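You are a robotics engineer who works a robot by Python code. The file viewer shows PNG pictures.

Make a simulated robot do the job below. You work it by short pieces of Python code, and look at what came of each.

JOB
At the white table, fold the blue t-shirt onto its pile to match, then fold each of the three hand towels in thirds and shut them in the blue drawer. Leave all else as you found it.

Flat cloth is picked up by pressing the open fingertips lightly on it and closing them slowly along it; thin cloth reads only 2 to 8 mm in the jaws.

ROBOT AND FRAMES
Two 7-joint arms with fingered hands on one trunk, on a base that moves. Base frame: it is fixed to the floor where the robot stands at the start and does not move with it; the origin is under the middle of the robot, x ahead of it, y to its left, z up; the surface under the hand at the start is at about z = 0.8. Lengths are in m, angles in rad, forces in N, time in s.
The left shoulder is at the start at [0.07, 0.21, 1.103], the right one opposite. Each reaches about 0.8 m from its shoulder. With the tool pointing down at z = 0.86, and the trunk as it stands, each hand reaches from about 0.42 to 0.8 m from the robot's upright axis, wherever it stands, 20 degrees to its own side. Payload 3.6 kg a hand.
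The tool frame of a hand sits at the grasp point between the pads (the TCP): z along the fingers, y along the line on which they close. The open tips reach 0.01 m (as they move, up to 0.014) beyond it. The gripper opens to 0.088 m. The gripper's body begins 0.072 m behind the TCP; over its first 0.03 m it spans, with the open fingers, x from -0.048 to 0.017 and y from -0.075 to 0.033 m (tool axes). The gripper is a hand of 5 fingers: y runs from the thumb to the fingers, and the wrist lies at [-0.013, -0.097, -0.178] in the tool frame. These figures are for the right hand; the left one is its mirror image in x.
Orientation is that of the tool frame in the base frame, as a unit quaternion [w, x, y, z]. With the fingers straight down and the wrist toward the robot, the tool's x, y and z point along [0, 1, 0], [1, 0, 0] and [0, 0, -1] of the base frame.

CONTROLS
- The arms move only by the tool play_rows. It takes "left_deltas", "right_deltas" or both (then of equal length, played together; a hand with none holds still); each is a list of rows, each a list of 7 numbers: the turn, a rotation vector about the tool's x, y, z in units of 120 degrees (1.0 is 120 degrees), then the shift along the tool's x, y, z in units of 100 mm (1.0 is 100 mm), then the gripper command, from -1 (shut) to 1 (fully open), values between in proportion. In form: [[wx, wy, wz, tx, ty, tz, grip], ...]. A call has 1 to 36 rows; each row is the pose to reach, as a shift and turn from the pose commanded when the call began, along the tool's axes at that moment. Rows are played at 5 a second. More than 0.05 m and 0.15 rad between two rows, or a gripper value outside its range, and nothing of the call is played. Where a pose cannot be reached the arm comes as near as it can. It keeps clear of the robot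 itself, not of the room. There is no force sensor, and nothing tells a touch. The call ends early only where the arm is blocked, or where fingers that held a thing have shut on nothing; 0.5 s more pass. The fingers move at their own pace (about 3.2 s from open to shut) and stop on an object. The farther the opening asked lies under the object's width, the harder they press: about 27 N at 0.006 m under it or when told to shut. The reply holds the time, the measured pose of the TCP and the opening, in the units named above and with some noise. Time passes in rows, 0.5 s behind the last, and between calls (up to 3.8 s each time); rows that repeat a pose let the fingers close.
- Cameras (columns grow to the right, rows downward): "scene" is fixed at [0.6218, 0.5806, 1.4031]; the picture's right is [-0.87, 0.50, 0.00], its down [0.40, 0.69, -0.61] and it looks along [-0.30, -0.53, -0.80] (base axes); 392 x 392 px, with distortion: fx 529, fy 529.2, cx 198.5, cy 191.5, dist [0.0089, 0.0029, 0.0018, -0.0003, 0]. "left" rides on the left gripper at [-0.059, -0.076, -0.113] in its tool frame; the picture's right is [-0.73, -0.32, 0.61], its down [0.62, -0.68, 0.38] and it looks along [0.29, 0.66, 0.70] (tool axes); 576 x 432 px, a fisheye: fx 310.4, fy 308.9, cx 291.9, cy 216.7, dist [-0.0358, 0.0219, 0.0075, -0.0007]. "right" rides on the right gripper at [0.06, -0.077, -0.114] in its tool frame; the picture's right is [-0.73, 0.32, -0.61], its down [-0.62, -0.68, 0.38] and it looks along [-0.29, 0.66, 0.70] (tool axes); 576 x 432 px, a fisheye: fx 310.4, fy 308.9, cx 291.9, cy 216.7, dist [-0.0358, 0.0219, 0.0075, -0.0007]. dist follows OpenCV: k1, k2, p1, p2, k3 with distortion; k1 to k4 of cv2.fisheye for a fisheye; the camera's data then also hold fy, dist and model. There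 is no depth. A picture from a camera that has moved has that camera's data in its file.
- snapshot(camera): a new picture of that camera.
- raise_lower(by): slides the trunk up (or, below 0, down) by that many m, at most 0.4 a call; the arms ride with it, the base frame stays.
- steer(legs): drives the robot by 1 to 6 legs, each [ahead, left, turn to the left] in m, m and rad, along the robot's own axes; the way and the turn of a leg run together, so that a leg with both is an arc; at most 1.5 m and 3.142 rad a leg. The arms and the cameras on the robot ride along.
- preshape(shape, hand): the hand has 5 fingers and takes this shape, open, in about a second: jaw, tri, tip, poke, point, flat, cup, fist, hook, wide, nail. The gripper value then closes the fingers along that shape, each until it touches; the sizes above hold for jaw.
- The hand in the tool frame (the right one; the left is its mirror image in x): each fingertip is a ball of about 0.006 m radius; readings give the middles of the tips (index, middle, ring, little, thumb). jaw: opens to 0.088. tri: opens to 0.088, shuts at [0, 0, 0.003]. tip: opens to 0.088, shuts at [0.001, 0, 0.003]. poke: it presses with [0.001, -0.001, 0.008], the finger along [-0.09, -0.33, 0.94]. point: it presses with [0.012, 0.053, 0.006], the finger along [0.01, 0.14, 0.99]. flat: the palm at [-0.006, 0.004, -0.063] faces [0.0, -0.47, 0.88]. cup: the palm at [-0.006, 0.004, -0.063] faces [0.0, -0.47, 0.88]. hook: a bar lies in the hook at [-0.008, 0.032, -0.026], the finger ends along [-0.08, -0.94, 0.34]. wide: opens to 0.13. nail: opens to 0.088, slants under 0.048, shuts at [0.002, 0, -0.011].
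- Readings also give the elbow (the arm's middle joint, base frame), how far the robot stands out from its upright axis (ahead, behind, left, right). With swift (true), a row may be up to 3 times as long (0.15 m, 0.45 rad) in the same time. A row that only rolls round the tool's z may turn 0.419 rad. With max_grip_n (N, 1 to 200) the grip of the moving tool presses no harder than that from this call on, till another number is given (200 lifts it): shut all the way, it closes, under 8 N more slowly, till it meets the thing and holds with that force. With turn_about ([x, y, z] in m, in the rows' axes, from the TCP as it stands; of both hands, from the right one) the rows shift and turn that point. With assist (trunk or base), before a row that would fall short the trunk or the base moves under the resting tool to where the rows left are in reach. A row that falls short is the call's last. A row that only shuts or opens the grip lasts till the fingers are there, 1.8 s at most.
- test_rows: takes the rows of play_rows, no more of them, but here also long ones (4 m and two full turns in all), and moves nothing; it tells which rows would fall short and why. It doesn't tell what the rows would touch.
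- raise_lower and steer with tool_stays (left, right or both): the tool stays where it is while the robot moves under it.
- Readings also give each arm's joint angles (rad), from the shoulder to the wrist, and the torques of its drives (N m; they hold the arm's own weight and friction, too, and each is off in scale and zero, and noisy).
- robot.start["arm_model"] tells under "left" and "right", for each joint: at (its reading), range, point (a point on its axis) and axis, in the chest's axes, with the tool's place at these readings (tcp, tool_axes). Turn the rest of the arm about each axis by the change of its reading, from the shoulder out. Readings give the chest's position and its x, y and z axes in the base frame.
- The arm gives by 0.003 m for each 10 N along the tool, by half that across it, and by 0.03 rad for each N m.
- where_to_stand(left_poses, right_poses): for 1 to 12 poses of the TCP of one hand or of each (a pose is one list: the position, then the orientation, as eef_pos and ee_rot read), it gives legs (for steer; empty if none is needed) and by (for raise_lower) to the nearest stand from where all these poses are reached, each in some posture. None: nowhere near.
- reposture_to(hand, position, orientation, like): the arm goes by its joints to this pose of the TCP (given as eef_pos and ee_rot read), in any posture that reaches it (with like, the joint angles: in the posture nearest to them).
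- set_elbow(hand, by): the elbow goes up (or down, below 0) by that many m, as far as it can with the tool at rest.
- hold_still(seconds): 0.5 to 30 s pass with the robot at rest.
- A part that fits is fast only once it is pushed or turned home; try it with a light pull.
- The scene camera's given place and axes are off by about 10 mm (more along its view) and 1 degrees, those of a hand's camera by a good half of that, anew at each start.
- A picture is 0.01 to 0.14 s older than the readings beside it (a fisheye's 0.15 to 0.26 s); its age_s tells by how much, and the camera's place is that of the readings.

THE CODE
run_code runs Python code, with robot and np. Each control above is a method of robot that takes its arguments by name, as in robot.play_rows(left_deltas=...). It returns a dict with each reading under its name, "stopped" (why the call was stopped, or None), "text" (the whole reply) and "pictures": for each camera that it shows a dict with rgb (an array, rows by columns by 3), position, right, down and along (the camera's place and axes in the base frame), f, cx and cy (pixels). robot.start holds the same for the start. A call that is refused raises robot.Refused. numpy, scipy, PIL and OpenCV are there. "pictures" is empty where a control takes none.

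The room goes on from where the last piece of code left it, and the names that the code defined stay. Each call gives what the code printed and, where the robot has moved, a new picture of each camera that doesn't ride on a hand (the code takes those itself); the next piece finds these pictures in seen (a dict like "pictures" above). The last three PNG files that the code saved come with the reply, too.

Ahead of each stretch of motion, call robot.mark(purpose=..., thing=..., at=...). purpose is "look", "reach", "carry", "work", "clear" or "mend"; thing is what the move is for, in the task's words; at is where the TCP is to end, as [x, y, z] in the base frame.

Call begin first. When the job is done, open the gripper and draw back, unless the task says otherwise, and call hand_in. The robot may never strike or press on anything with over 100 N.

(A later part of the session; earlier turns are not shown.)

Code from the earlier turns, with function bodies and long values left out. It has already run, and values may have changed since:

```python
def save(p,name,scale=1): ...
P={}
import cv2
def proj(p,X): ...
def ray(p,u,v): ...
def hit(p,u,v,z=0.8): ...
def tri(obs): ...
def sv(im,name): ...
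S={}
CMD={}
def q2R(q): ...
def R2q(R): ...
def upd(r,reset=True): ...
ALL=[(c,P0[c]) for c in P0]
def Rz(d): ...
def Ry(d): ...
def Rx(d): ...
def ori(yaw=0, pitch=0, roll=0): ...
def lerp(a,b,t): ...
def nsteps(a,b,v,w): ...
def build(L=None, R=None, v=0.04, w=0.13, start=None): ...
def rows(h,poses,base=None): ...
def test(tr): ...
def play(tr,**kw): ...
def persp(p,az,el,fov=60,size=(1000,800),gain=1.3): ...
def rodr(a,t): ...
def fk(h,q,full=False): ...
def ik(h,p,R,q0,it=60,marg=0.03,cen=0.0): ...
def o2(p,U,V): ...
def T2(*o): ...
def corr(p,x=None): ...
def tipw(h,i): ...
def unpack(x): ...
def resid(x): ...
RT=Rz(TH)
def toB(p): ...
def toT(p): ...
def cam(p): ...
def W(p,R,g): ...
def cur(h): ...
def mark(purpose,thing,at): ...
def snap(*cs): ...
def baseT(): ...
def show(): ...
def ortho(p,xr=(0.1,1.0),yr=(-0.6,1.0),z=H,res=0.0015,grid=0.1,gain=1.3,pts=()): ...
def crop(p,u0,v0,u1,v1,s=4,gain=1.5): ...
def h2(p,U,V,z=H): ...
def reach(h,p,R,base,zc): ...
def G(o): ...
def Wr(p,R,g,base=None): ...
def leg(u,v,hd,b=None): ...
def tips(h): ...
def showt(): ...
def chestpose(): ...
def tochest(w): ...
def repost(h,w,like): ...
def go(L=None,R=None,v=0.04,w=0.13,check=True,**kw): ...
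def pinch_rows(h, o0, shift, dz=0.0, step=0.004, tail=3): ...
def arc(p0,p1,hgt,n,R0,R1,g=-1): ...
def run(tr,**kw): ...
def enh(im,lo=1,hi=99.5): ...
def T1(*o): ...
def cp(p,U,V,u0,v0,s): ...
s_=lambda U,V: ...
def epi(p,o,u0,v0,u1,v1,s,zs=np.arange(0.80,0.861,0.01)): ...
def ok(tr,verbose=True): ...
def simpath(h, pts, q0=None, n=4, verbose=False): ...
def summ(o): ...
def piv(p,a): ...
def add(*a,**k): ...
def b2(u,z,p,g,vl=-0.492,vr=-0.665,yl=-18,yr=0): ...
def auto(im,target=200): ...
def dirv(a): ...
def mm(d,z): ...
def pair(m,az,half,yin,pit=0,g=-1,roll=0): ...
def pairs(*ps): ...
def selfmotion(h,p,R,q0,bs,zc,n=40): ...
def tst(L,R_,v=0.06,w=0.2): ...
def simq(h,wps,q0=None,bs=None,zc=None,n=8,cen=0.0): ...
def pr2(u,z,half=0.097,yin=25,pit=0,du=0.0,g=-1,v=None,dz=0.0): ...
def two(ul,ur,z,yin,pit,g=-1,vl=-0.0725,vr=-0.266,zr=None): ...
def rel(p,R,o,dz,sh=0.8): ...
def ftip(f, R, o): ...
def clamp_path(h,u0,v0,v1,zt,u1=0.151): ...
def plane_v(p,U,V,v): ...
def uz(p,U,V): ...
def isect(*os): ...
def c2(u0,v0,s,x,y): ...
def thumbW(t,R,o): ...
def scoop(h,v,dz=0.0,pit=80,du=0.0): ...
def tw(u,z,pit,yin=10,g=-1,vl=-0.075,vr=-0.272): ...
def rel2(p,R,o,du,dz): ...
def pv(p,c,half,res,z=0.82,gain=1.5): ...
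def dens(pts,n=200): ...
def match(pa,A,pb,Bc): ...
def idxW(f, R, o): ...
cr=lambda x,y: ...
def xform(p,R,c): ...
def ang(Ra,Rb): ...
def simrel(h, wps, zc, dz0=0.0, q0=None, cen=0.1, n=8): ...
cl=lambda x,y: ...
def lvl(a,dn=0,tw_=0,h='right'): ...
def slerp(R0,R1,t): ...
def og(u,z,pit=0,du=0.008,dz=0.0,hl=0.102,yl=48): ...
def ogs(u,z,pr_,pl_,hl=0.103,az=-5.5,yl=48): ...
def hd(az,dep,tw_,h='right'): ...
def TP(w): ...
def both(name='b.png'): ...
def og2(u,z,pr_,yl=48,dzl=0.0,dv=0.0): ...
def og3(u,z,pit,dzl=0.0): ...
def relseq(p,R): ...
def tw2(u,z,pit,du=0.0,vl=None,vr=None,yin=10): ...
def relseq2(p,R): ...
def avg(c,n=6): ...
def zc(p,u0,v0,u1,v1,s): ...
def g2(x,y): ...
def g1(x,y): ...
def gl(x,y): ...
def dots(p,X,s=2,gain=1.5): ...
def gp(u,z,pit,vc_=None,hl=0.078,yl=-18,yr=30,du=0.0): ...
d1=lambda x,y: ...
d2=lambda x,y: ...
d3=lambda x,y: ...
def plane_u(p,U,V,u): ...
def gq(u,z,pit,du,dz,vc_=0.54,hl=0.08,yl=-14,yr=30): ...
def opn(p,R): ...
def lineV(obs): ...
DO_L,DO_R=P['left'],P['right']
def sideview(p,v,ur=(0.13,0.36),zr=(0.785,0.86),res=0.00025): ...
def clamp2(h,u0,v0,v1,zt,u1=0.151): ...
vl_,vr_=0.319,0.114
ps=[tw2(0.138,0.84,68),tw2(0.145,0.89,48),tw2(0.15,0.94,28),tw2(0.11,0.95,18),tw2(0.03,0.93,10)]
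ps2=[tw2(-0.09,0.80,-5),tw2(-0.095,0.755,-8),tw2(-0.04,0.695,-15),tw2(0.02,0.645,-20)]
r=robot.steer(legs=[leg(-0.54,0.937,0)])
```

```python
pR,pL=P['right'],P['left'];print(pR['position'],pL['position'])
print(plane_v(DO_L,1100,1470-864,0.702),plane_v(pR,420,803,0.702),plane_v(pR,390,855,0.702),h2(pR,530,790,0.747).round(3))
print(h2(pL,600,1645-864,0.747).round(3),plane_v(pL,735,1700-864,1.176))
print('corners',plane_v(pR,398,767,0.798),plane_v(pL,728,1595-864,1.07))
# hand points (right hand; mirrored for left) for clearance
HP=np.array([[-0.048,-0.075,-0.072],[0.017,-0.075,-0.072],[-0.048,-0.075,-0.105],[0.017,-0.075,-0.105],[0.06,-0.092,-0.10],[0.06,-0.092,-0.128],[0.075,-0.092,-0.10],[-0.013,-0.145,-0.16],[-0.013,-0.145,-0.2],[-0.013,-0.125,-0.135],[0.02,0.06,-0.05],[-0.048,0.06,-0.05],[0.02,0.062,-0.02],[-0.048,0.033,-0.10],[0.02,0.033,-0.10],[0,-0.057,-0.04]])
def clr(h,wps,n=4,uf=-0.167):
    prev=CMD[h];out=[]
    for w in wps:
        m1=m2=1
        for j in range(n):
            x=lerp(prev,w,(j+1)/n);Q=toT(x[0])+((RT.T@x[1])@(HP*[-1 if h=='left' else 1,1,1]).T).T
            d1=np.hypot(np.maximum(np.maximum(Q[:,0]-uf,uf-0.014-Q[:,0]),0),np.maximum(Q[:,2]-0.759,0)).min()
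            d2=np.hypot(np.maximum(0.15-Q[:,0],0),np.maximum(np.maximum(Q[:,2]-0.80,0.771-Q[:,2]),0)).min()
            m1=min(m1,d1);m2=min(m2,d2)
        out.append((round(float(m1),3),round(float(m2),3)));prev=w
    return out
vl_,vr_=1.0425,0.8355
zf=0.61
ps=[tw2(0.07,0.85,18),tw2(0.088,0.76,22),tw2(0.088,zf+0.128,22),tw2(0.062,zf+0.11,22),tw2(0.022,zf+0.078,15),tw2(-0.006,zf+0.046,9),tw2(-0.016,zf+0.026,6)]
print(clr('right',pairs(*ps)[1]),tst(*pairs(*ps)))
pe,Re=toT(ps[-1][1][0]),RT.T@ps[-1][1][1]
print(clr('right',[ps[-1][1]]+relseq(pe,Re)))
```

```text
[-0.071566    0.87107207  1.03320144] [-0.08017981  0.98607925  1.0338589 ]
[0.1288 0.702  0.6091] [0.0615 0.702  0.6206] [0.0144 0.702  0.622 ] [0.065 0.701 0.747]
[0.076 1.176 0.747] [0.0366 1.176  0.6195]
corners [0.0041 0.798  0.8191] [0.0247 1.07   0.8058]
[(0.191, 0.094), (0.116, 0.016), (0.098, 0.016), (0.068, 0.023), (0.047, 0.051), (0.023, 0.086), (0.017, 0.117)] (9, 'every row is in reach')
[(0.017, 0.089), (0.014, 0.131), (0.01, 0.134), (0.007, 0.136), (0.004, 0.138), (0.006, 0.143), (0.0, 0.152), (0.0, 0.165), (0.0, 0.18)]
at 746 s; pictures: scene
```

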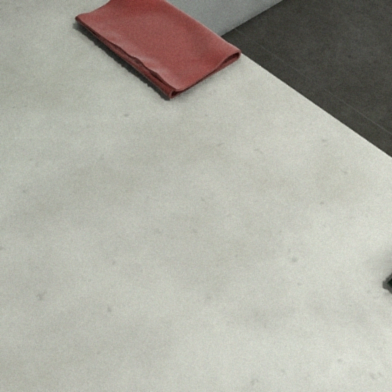

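```python
def laypath(zf,du=0.0,Lh=0.12):
    return [tw2(0.075+du,0.86,24),tw2(0.099+du,zf+Lh+0.035,30),tw2(0.102+du,zf+Lh+0.004,30),tw2(0.080+du,zf+Lh-0.012,27),tw2(0.043+du,zf+0.078,17),tw2(0.016+du,zf+0.046,8),tw2(0.006+du,zf+0.026,3)]
def relD(h,p,k=1.0):
    sg=1 if h=='left' else -1
    return [W(p+[du*k,0,dz],ori(-10*sg,pit),G(o)) for o,du,dz,pit in[(0.012,-0.001,0.0005,3),(0.018,-0.003,0.002,3),(0.024,-0.006,0.004,2),(0.030,-0.009,0.007,1),(0.036,-0.012,0.011,0),(0.042,-0.017,0.016,-2),(0.048,-0.023,0.024,-4),(0.054,-0.030,0.035,-6),(0.06,-0.037,0.052,-8)]]
zf=0.618
ps=laypath(zf)
print(clr('right',pairs(*ps)[1]))
pe=toT(ps[-1][1][0]);pe2=toT(ps[-1][0][0])
print(clr('right',[ps[-1][1]]+relD('right',pe))[1:])
Lw,Rw=pairs(*ps)
print(tst(Lw+relD('left',pe2),Rw+relD('right',pe)))
for h,ws in(('left',Lw+relD('left',pe2)[-1:]),('right',Rw+relD('right',pe)[-1:])):
    bs=baseT()
    for (q,e) in simq(h,ws,zc=1.043,cen=0.05):
        pts=fk(h,q,True)[2];print(h,q,e,'elbow',(pts[3]+[bs[0],bs[1],1.043]).round(3),'wrist',(pts[5]+[bs[0],bs[1],1.043]).round(3))
print(toT(S['left_elbow']),toT(S['right_elbow']))
```

```text
[(0.188, 0.108), (0.104, 0.024), (0.085, 0.008), (0.067, 0.013), (0.056, 0.036), (0.048, 0.064), (0.044, 0.093)]
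[(0.044, 0.108), (0.044, 0.109), (0.045, 0.109), (0.046, 0.11), (0.048, 0.11), (0.052, 0.111), (0.055, 0.112), (0.056, 0.112), (0.06, 0.112)]
(18, 'every row is in reach')
left [ 1.36  0.75 -1.5   1.88  0.41 -1.03  1.27] 0.0 elbow [-0.232  1.337  0.995] wrist [-0.081  1.086  0.984]
left [ 1.08  0.67 -1.43  1.7   0.02 -0.86  1.38] 0.0 elbow [-0.241  1.317  0.926] wrist [-0.069  1.084  0.881]
left [ 0.96  0.63 -1.34  1.62 -0.05 -0.81  1.35] 0.0 elbow [-0.25   1.307  0.898] wrist [-0.065  1.086  0.85 ]
left [ 0.88  0.64 -1.28  1.68 -0.03 -0.85  1.28] 0.0 elbow [-0.263  1.31   0.883] wrist [-0.082  1.083  0.843]
left [ 0.85  0.66 -1.28  1.73  0.15 -0.95  1.17] 0.0 elbow [-0.271  1.315  0.879] wrist [-0.097  1.083  0.838]
left [ 0.84  0.64 -1.3   1.72  0.29 -1.    1.1 ] 0.0 elbow [-0.27   1.31   0.875] wrist [-0.101  1.075  0.828]
left [ 0.84  0.62 -1.32  1.67  0.37 -1.01  1.06] 0.0 elbow [-0.268  1.304  0.872] wrist [-0.097  1.074  0.816]
left [ 1.05  0.68 -1.43  1.83  0.7  -1.22  1.06] 0.0 elbow [-0.246  1.319  0.92 ] wrist [-0.102  1.068  0.884]
right [ 1.43  0.73 -1.58  1.87  0.42 -1.01  1.32] 0.0 elbow [-0.226  0.545  1.008] wrist [-0.08   0.798  0.985]
right [ 1.12  0.67 -1.49  1.69  0.03 -0.86  1.42] 0.0 elbow [-0.237  0.56   0.933] wrist [-0.068  0.793  0.878]
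right [ 0.98  0.63 -1.38  1.62 -0.05 -0.81  1.37] 0.0 elbow [-0.248  0.571  0.9  ] wrist [-0.067  0.794  0.846]
right [ 0.9   0.64 -1.31  1.67 -0.02 -0.85  1.29] 0.0 elbow [-0.26   0.568  0.886] wrist [-0.081  0.794  0.84 ]
right [ 0.87  0.65 -1.3   1.73  0.16 -0.95  1.18] 0.0 elbow [-0.266  0.565  0.881] wrist [-0.096  0.8    0.84 ]
right [ 0.85  0.64 -1.32  1.71  0.3  -1.    1.1 ] 0.0 elbow [-0.269  0.568  0.875] wrist [-0.101  0.802  0.825]
right [ 0.86  0.62 -1.34  1.67  0.38 -1.01  1.06] 0.0 elbow [-0.265  0.573  0.874] wrist [-0.096  0.805  0.818]
right [ 1.06  0.67 -1.44  1.82  0.71 -1.22  1.06] 0.0 elbow [-0.244  0.56   0.92 ] wrist [-0.1    0.812  0.883]
[-0.2165594   1.32529243  1.021     ] [-0.2287836   0.53815803  1.051     ]
at 746 s; pictures: scene
```

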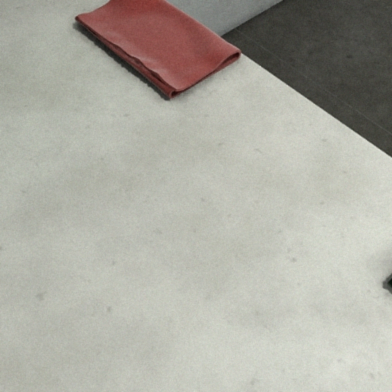

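```python
go(*pairs(*ps[:3]),v=[0.025,0.022,0.014],w=0.1)
snap('left','right');snap('left','right');both('g.png')
go(*pairs(*ps[3:]),v=0.012,w=0.1)
snap('left','right');snap('left','right');both()
print(toT(S['left_eef_pos']),toT(S['right_eef_pos']),S['left_opening'],S['right_opening'])
sv(np.hstack([auto(ortho(P[c],(-0.15,0.25),(0.72,1.17),0.63,0.0006,0.05,1.0)) for c in('left','right')]),'o.png')
```

```text
[0.00664563 1.04063227 0.6461    ] [0.00589908 0.83412081 0.6449    ] 0.0017 0.0
at 753 s; pictures: scene, g.png, b.png, o.png
```

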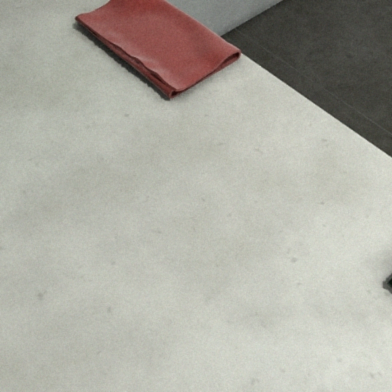

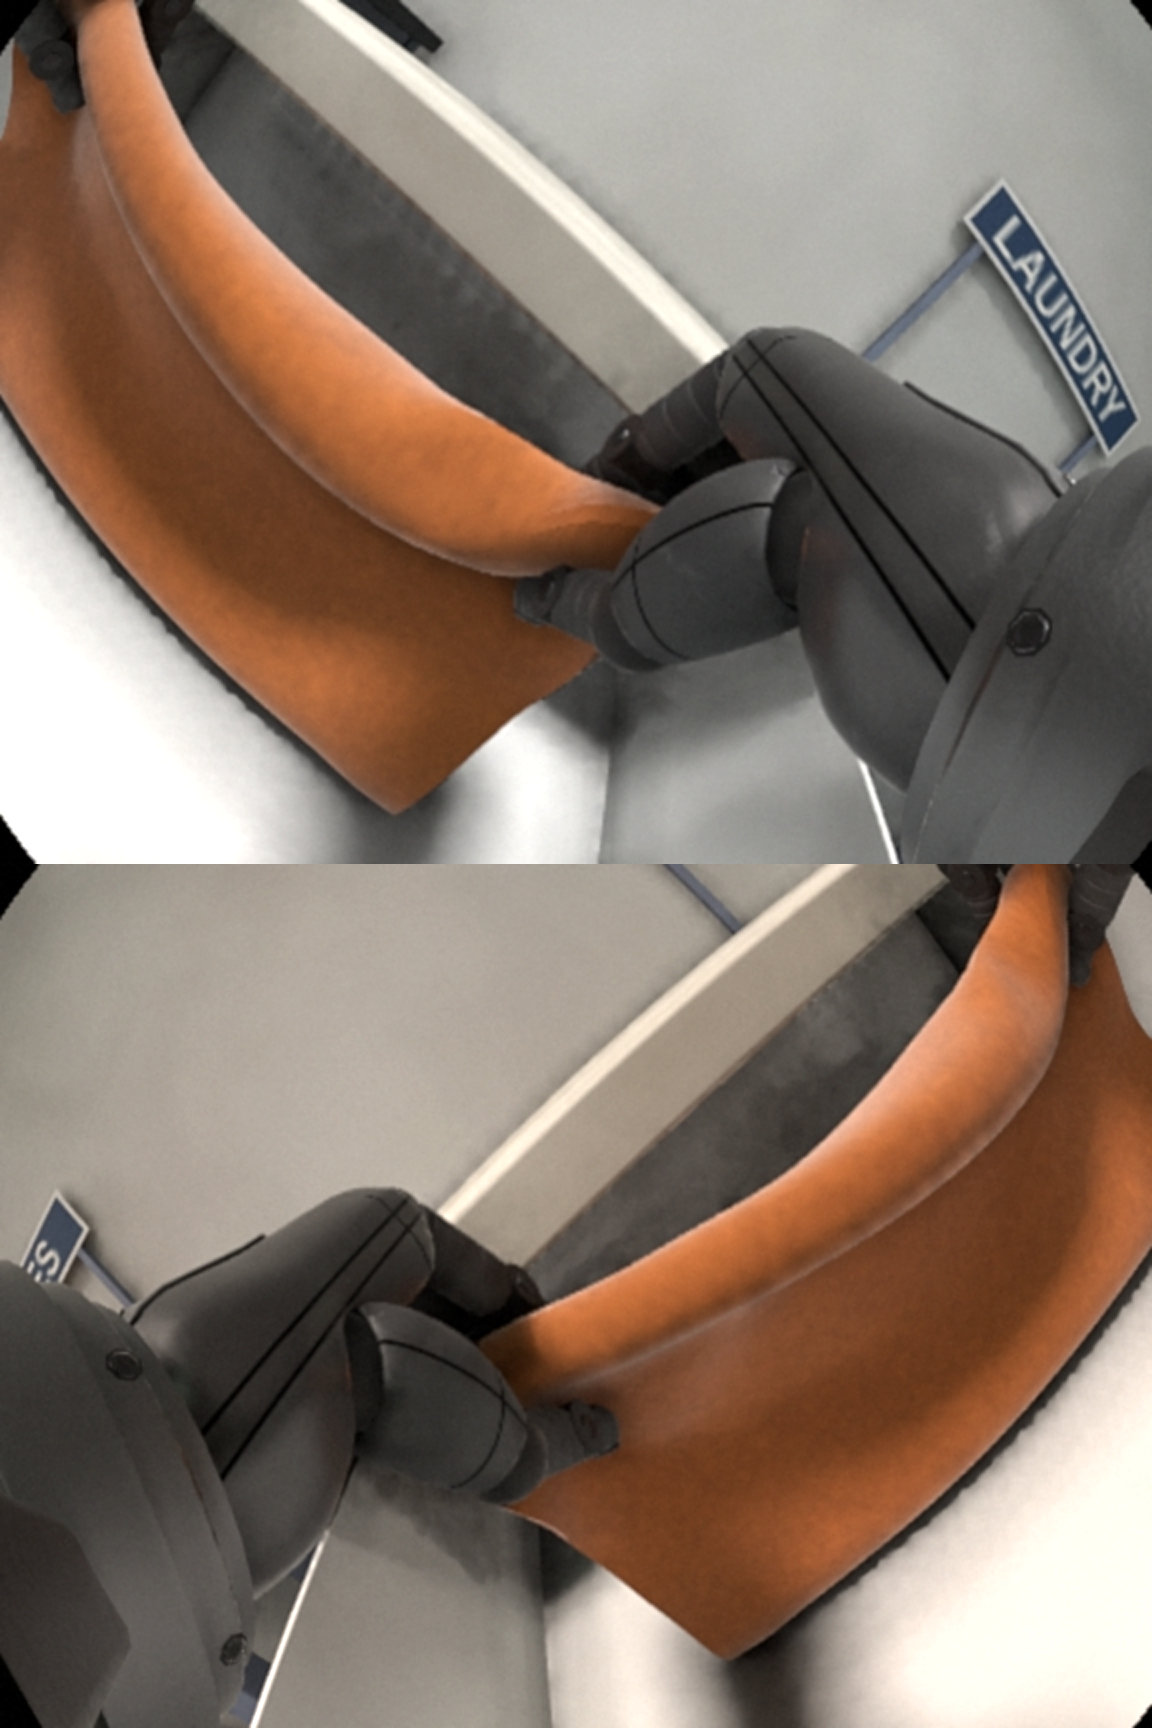

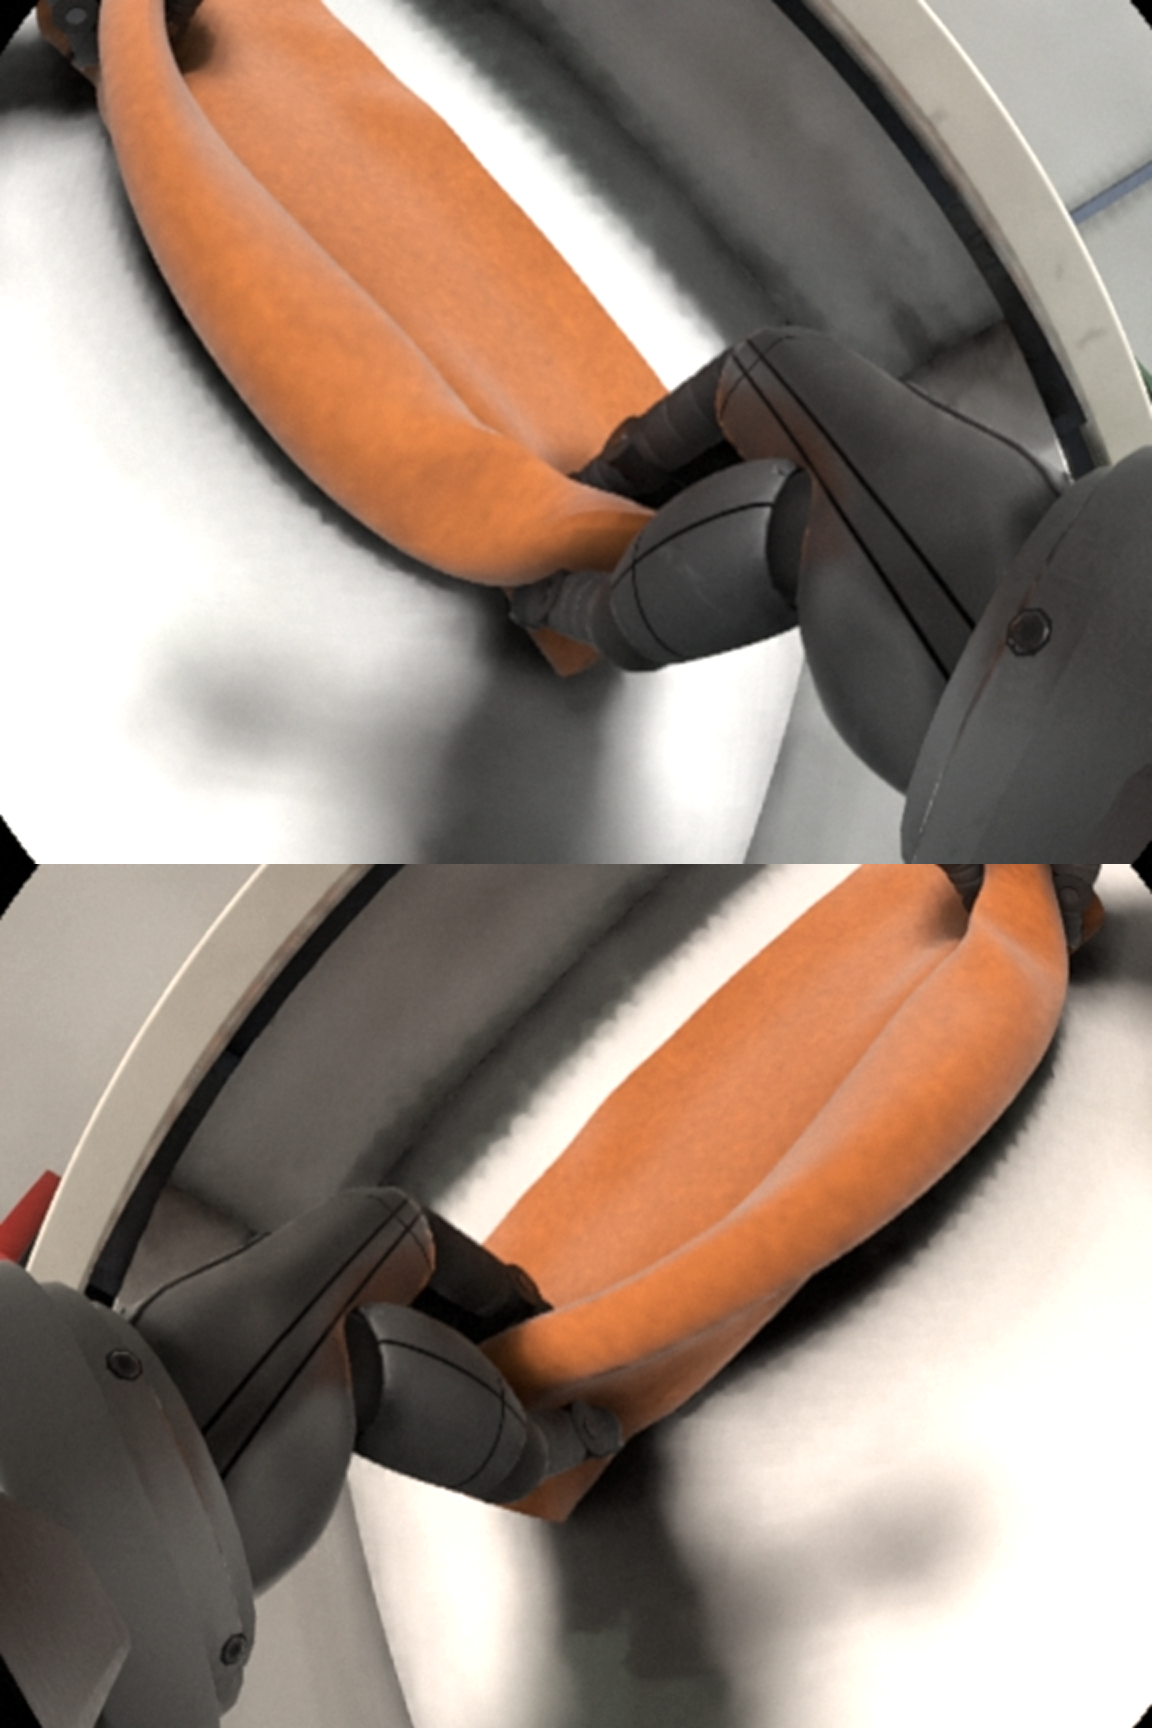

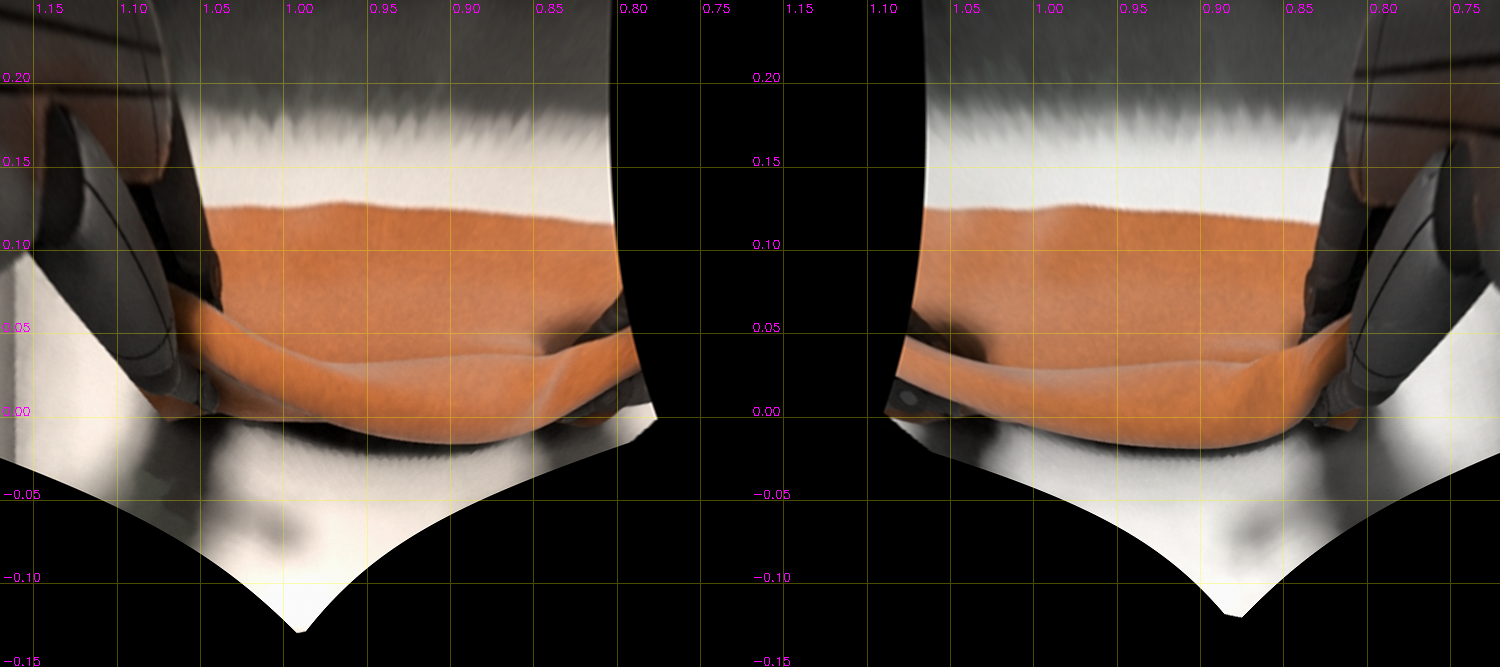

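```python
e=tw2(-0.010,zf+0.028,4)
pl,pr=toT(e[0][0]),toT(e[1][0])
sl,sr=relD('left',pl),relD('right',pr)
print(clr('right',[e[1]]+sr))
go([e[0]],[e[1]],v=0.008)
mark('clear','orange hand towel',pl+[-0.037,0,0.052])
run({'left':sl,'right':sr})
snap('left','right');snap('left','right');both()
print(S['left_opening'],S['right_opening'])
sv(np.hstack([auto(ortho(P[c],(-0.15,0.25),(0.72,1.17),0.63,0.0006,0.05,1.0)) for c in('left','right')]),'o.png')
```

```text
[(0.03, 0.111), (0.031, 0.12), (0.032, 0.12), (0.032, 0.121), (0.034, 0.122), (0.038, 0.122), (0.04, 0.123), (0.04, 0.124), (0.042, 0.125), (0.049, 0.127)]
0.0586 0.0571
at 757 s; pictures: scene, b.png, o.png
```

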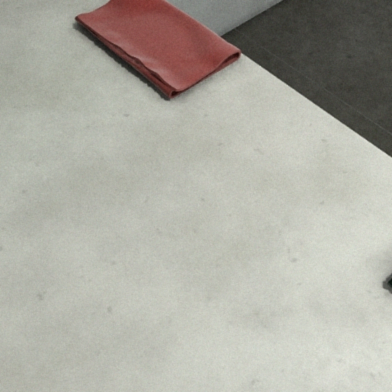

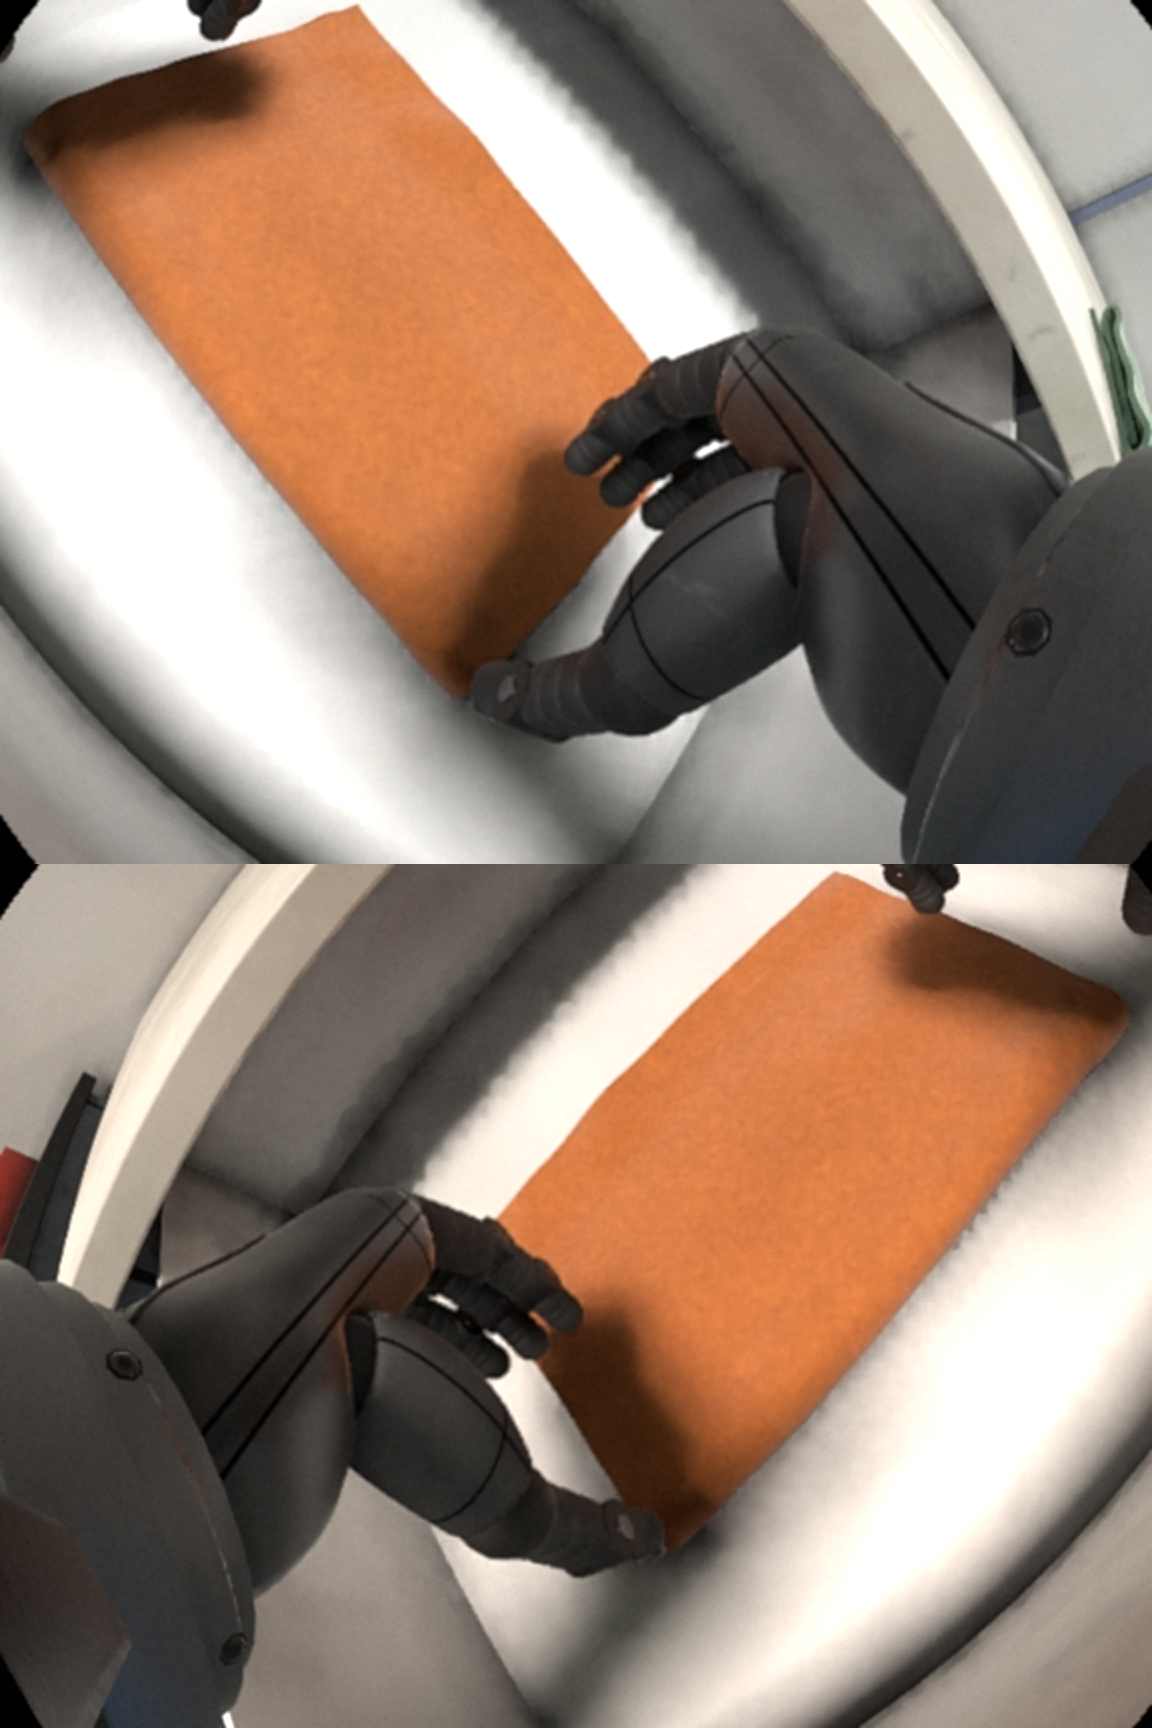

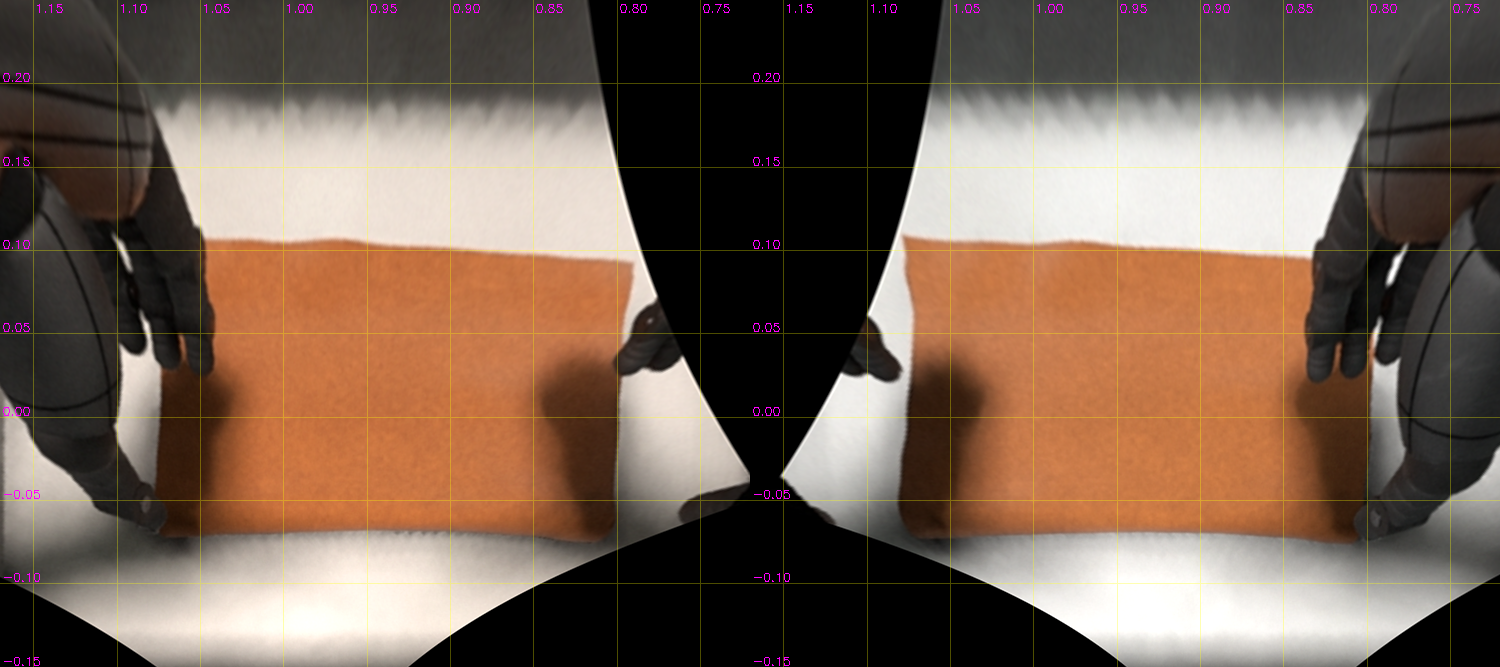

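```python
mark('reach','red hand towel',[0.21,-0.075,0.82])
def outpath():
    b=baseT()
    L=[W([-0.035,b[1]+0.102,0.78],ori(-10,0),G(0.075)),W([0.02,b[1]+0.102,0.865],ori(-10,16),G(0.088)),W([b[0]+0.64,b[1]+0.102,0.89],ori(-10,27),G(0.088))]
    R_=[W([-0.035,b[1]-0.102,0.78],ori(10,0),G(0.075)),W([0.02,b[1]-0.102,0.865],ori(10,16),G(0.088)),W([b[0]+0.64,b[1]-0.102,0.89],ori(10,27),G(0.088))]
    return L,R_
L,R_=outpath();print(clr('right',R_))
go(L,R_,v=0.04,w=0.13)
r=robot.steer(legs=[leg(-0.54,-0.175,0)]);upd(r,True)
print(baseT(),S['chest position'],cur('left')[0],cur('right')[0])
snap('left','right','scene');snap('left','right','scene');both()
sv(np.hstack([auto(ortho(P[c],(0.08,0.4),(-0.4,0.05),0.808,0.0006,0.05,1.0)) for c in('left','right')]),'o.png')
```

```text
[(0.067, 0.119), (0.117, 0.115), (0.192, 0.127)]
(np.float64(-0.5377265513002653), np.float64(-0.17146045032812451), np.float64(0.40400103628653383)) [-0.4854, -0.2806, 1.0417] [ 0.10184078 -0.06949464  0.8908    ] [ 0.1043463  -0.27413152  0.89      ]
at 765 s; pictures: scene, b.png, o.png
```

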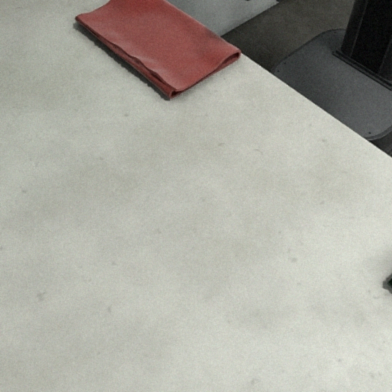

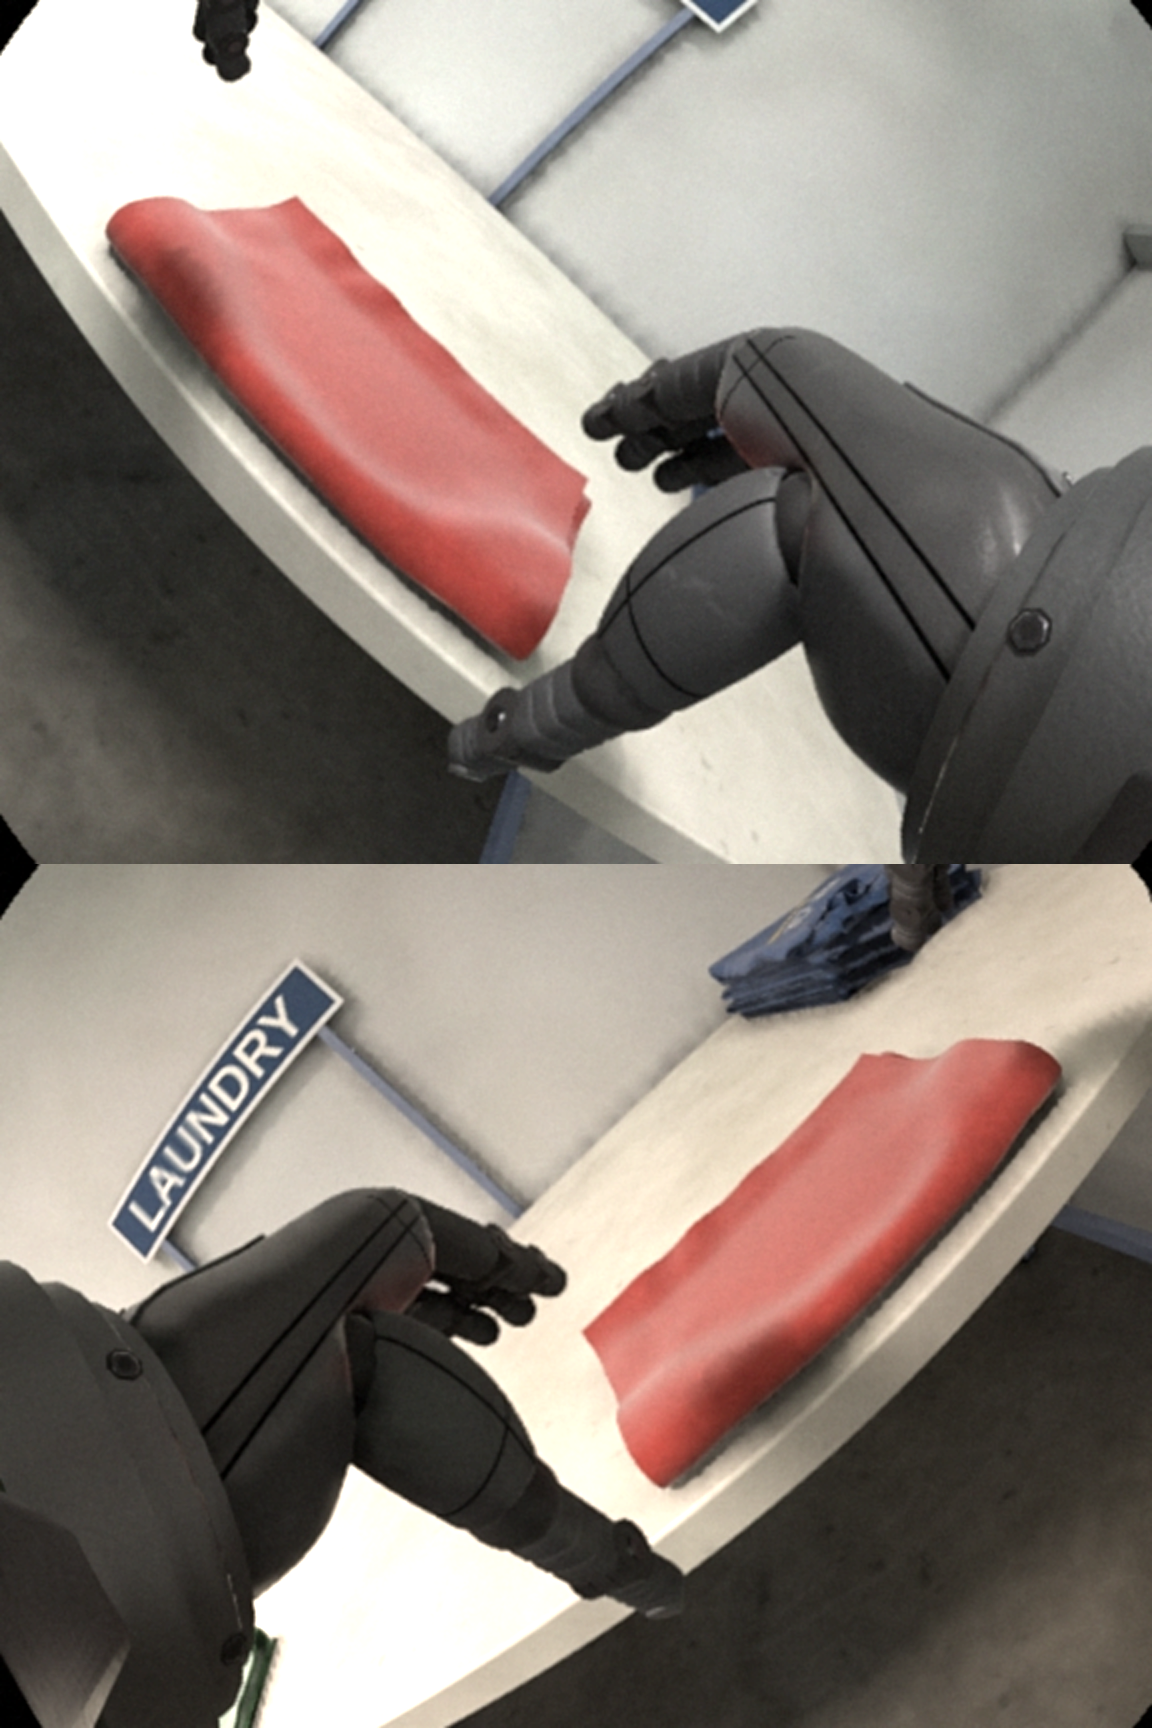

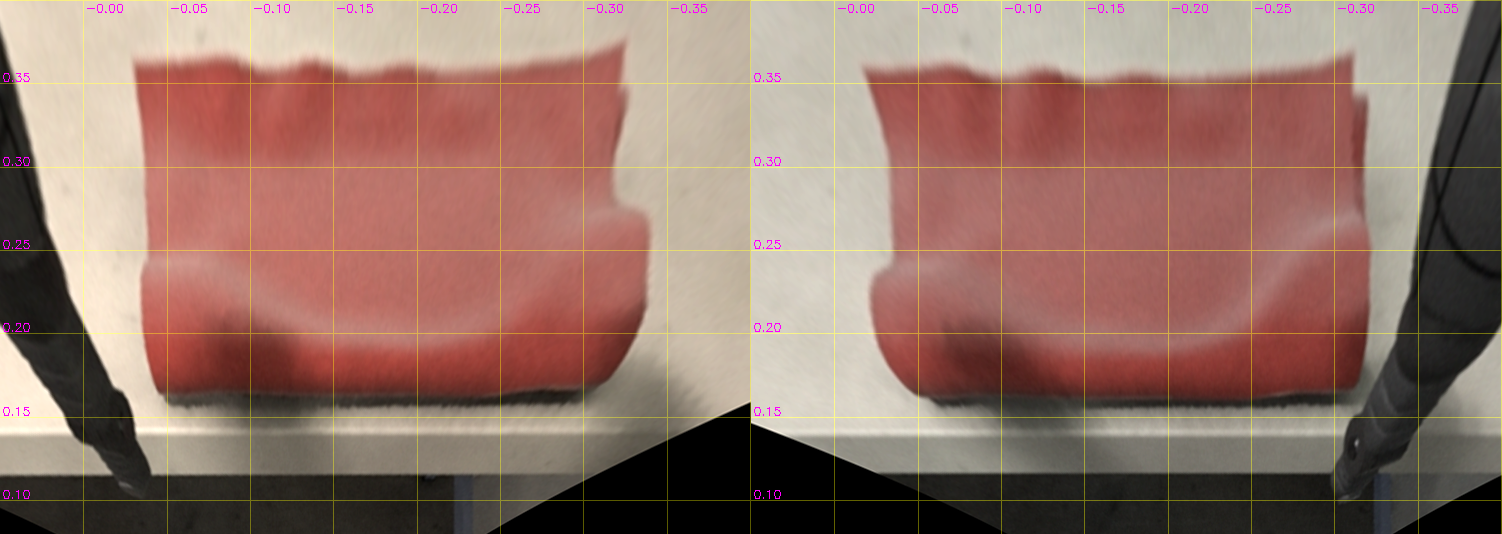

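```python
cands=[]
for i,(c,p) in enumerate(ALL):
    if i<380: continue
    q=cam(p)
    for nm,X,sgn in(('L',np.array([0.2,-0.043,0.815]),1),('R',np.array([0.21,-0.312,0.815]),-1)):
        d=q['position']-X;a,b2,ok=proj(q,X)
        H_,W_=q['rgb'].shape[:2]
        if ok and 10<a<W_-10 and 10<b2<H_-10 and sgn*d[1]/np.linalg.norm(d)>0.35: cands.append((nm,i,c,round(float(np.linalg.norm(d)),2),round(float(sgn*d[1]/np.linalg.norm(d)),2),int(a),int(b2)))
print([x for x in cands if x[2]!='scene' and x[3]<0.5])
```

```text
[('L', 615, 'left', 0.43, 0.76, 552, 38), ('L', 616, 'right', 0.34, 0.6, 361, 374), ('L', 618, 'left', 0.43, 0.76, 552, 38), ('L', 619, 'right', 0.34, 0.6, 361, 374), ('L', 622, 'right', 0.29, 0.65, 418, 339), ('L', 625, 'right', 0.29, 0.65, 418, 339), ('L', 628, 'right', 0.29, 0.67, 401, 379), ('L', 631, 'right', 0.29, 0.67, 401, 379), ('L', 633, 'left', 0.47, 0.66, 486, 29), ('L', 634, 'right', 0.4, 0.49, 353, 310), ('L', 636, 'left', 0.48, 0.66, 486, 29), ('L', 637, 'right', 0.4, 0.49, 353, 310)]
at 765 s; pictures: none, as the robot has not moved
```

```python
ims=[]
for i in(618,619,625,636):
    q=cam(ALL[i][1]);a,b2,ok=proj(q,np.array([0.2,-0.043,0.815]));a,b2=int(a),int(b2)
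    im=cv2.copyMakeBorder(q['rgb'],60,60,60,60,cv2.BORDER_CONSTANT)[b2+60-40:b2+60+40,a+60-45:a+60+45]
    im=(255*(im/255.)**0.6).astype(np.uint8)
    ims.append(cv2.resize(im,None,fx=8,fy=8,interpolation=cv2.INTER_CUBIC))
sv(np.vstack([np.hstack(ims[:2]),np.hstack(ims[2:])]),'g.png')
sc=avg('scene',6)
im=sc['rgb'] if isinstance(sc,dict) else sc
sv(cv2.resize((255*(im[0:110,60:260]/255.)**0.7).astype(np.uint8),None,fx=7,fy=7,interpolation=cv2.INTER_CUBIC),'s.png')
```

```text
at 768 s; pictures: g.png, s.png
```

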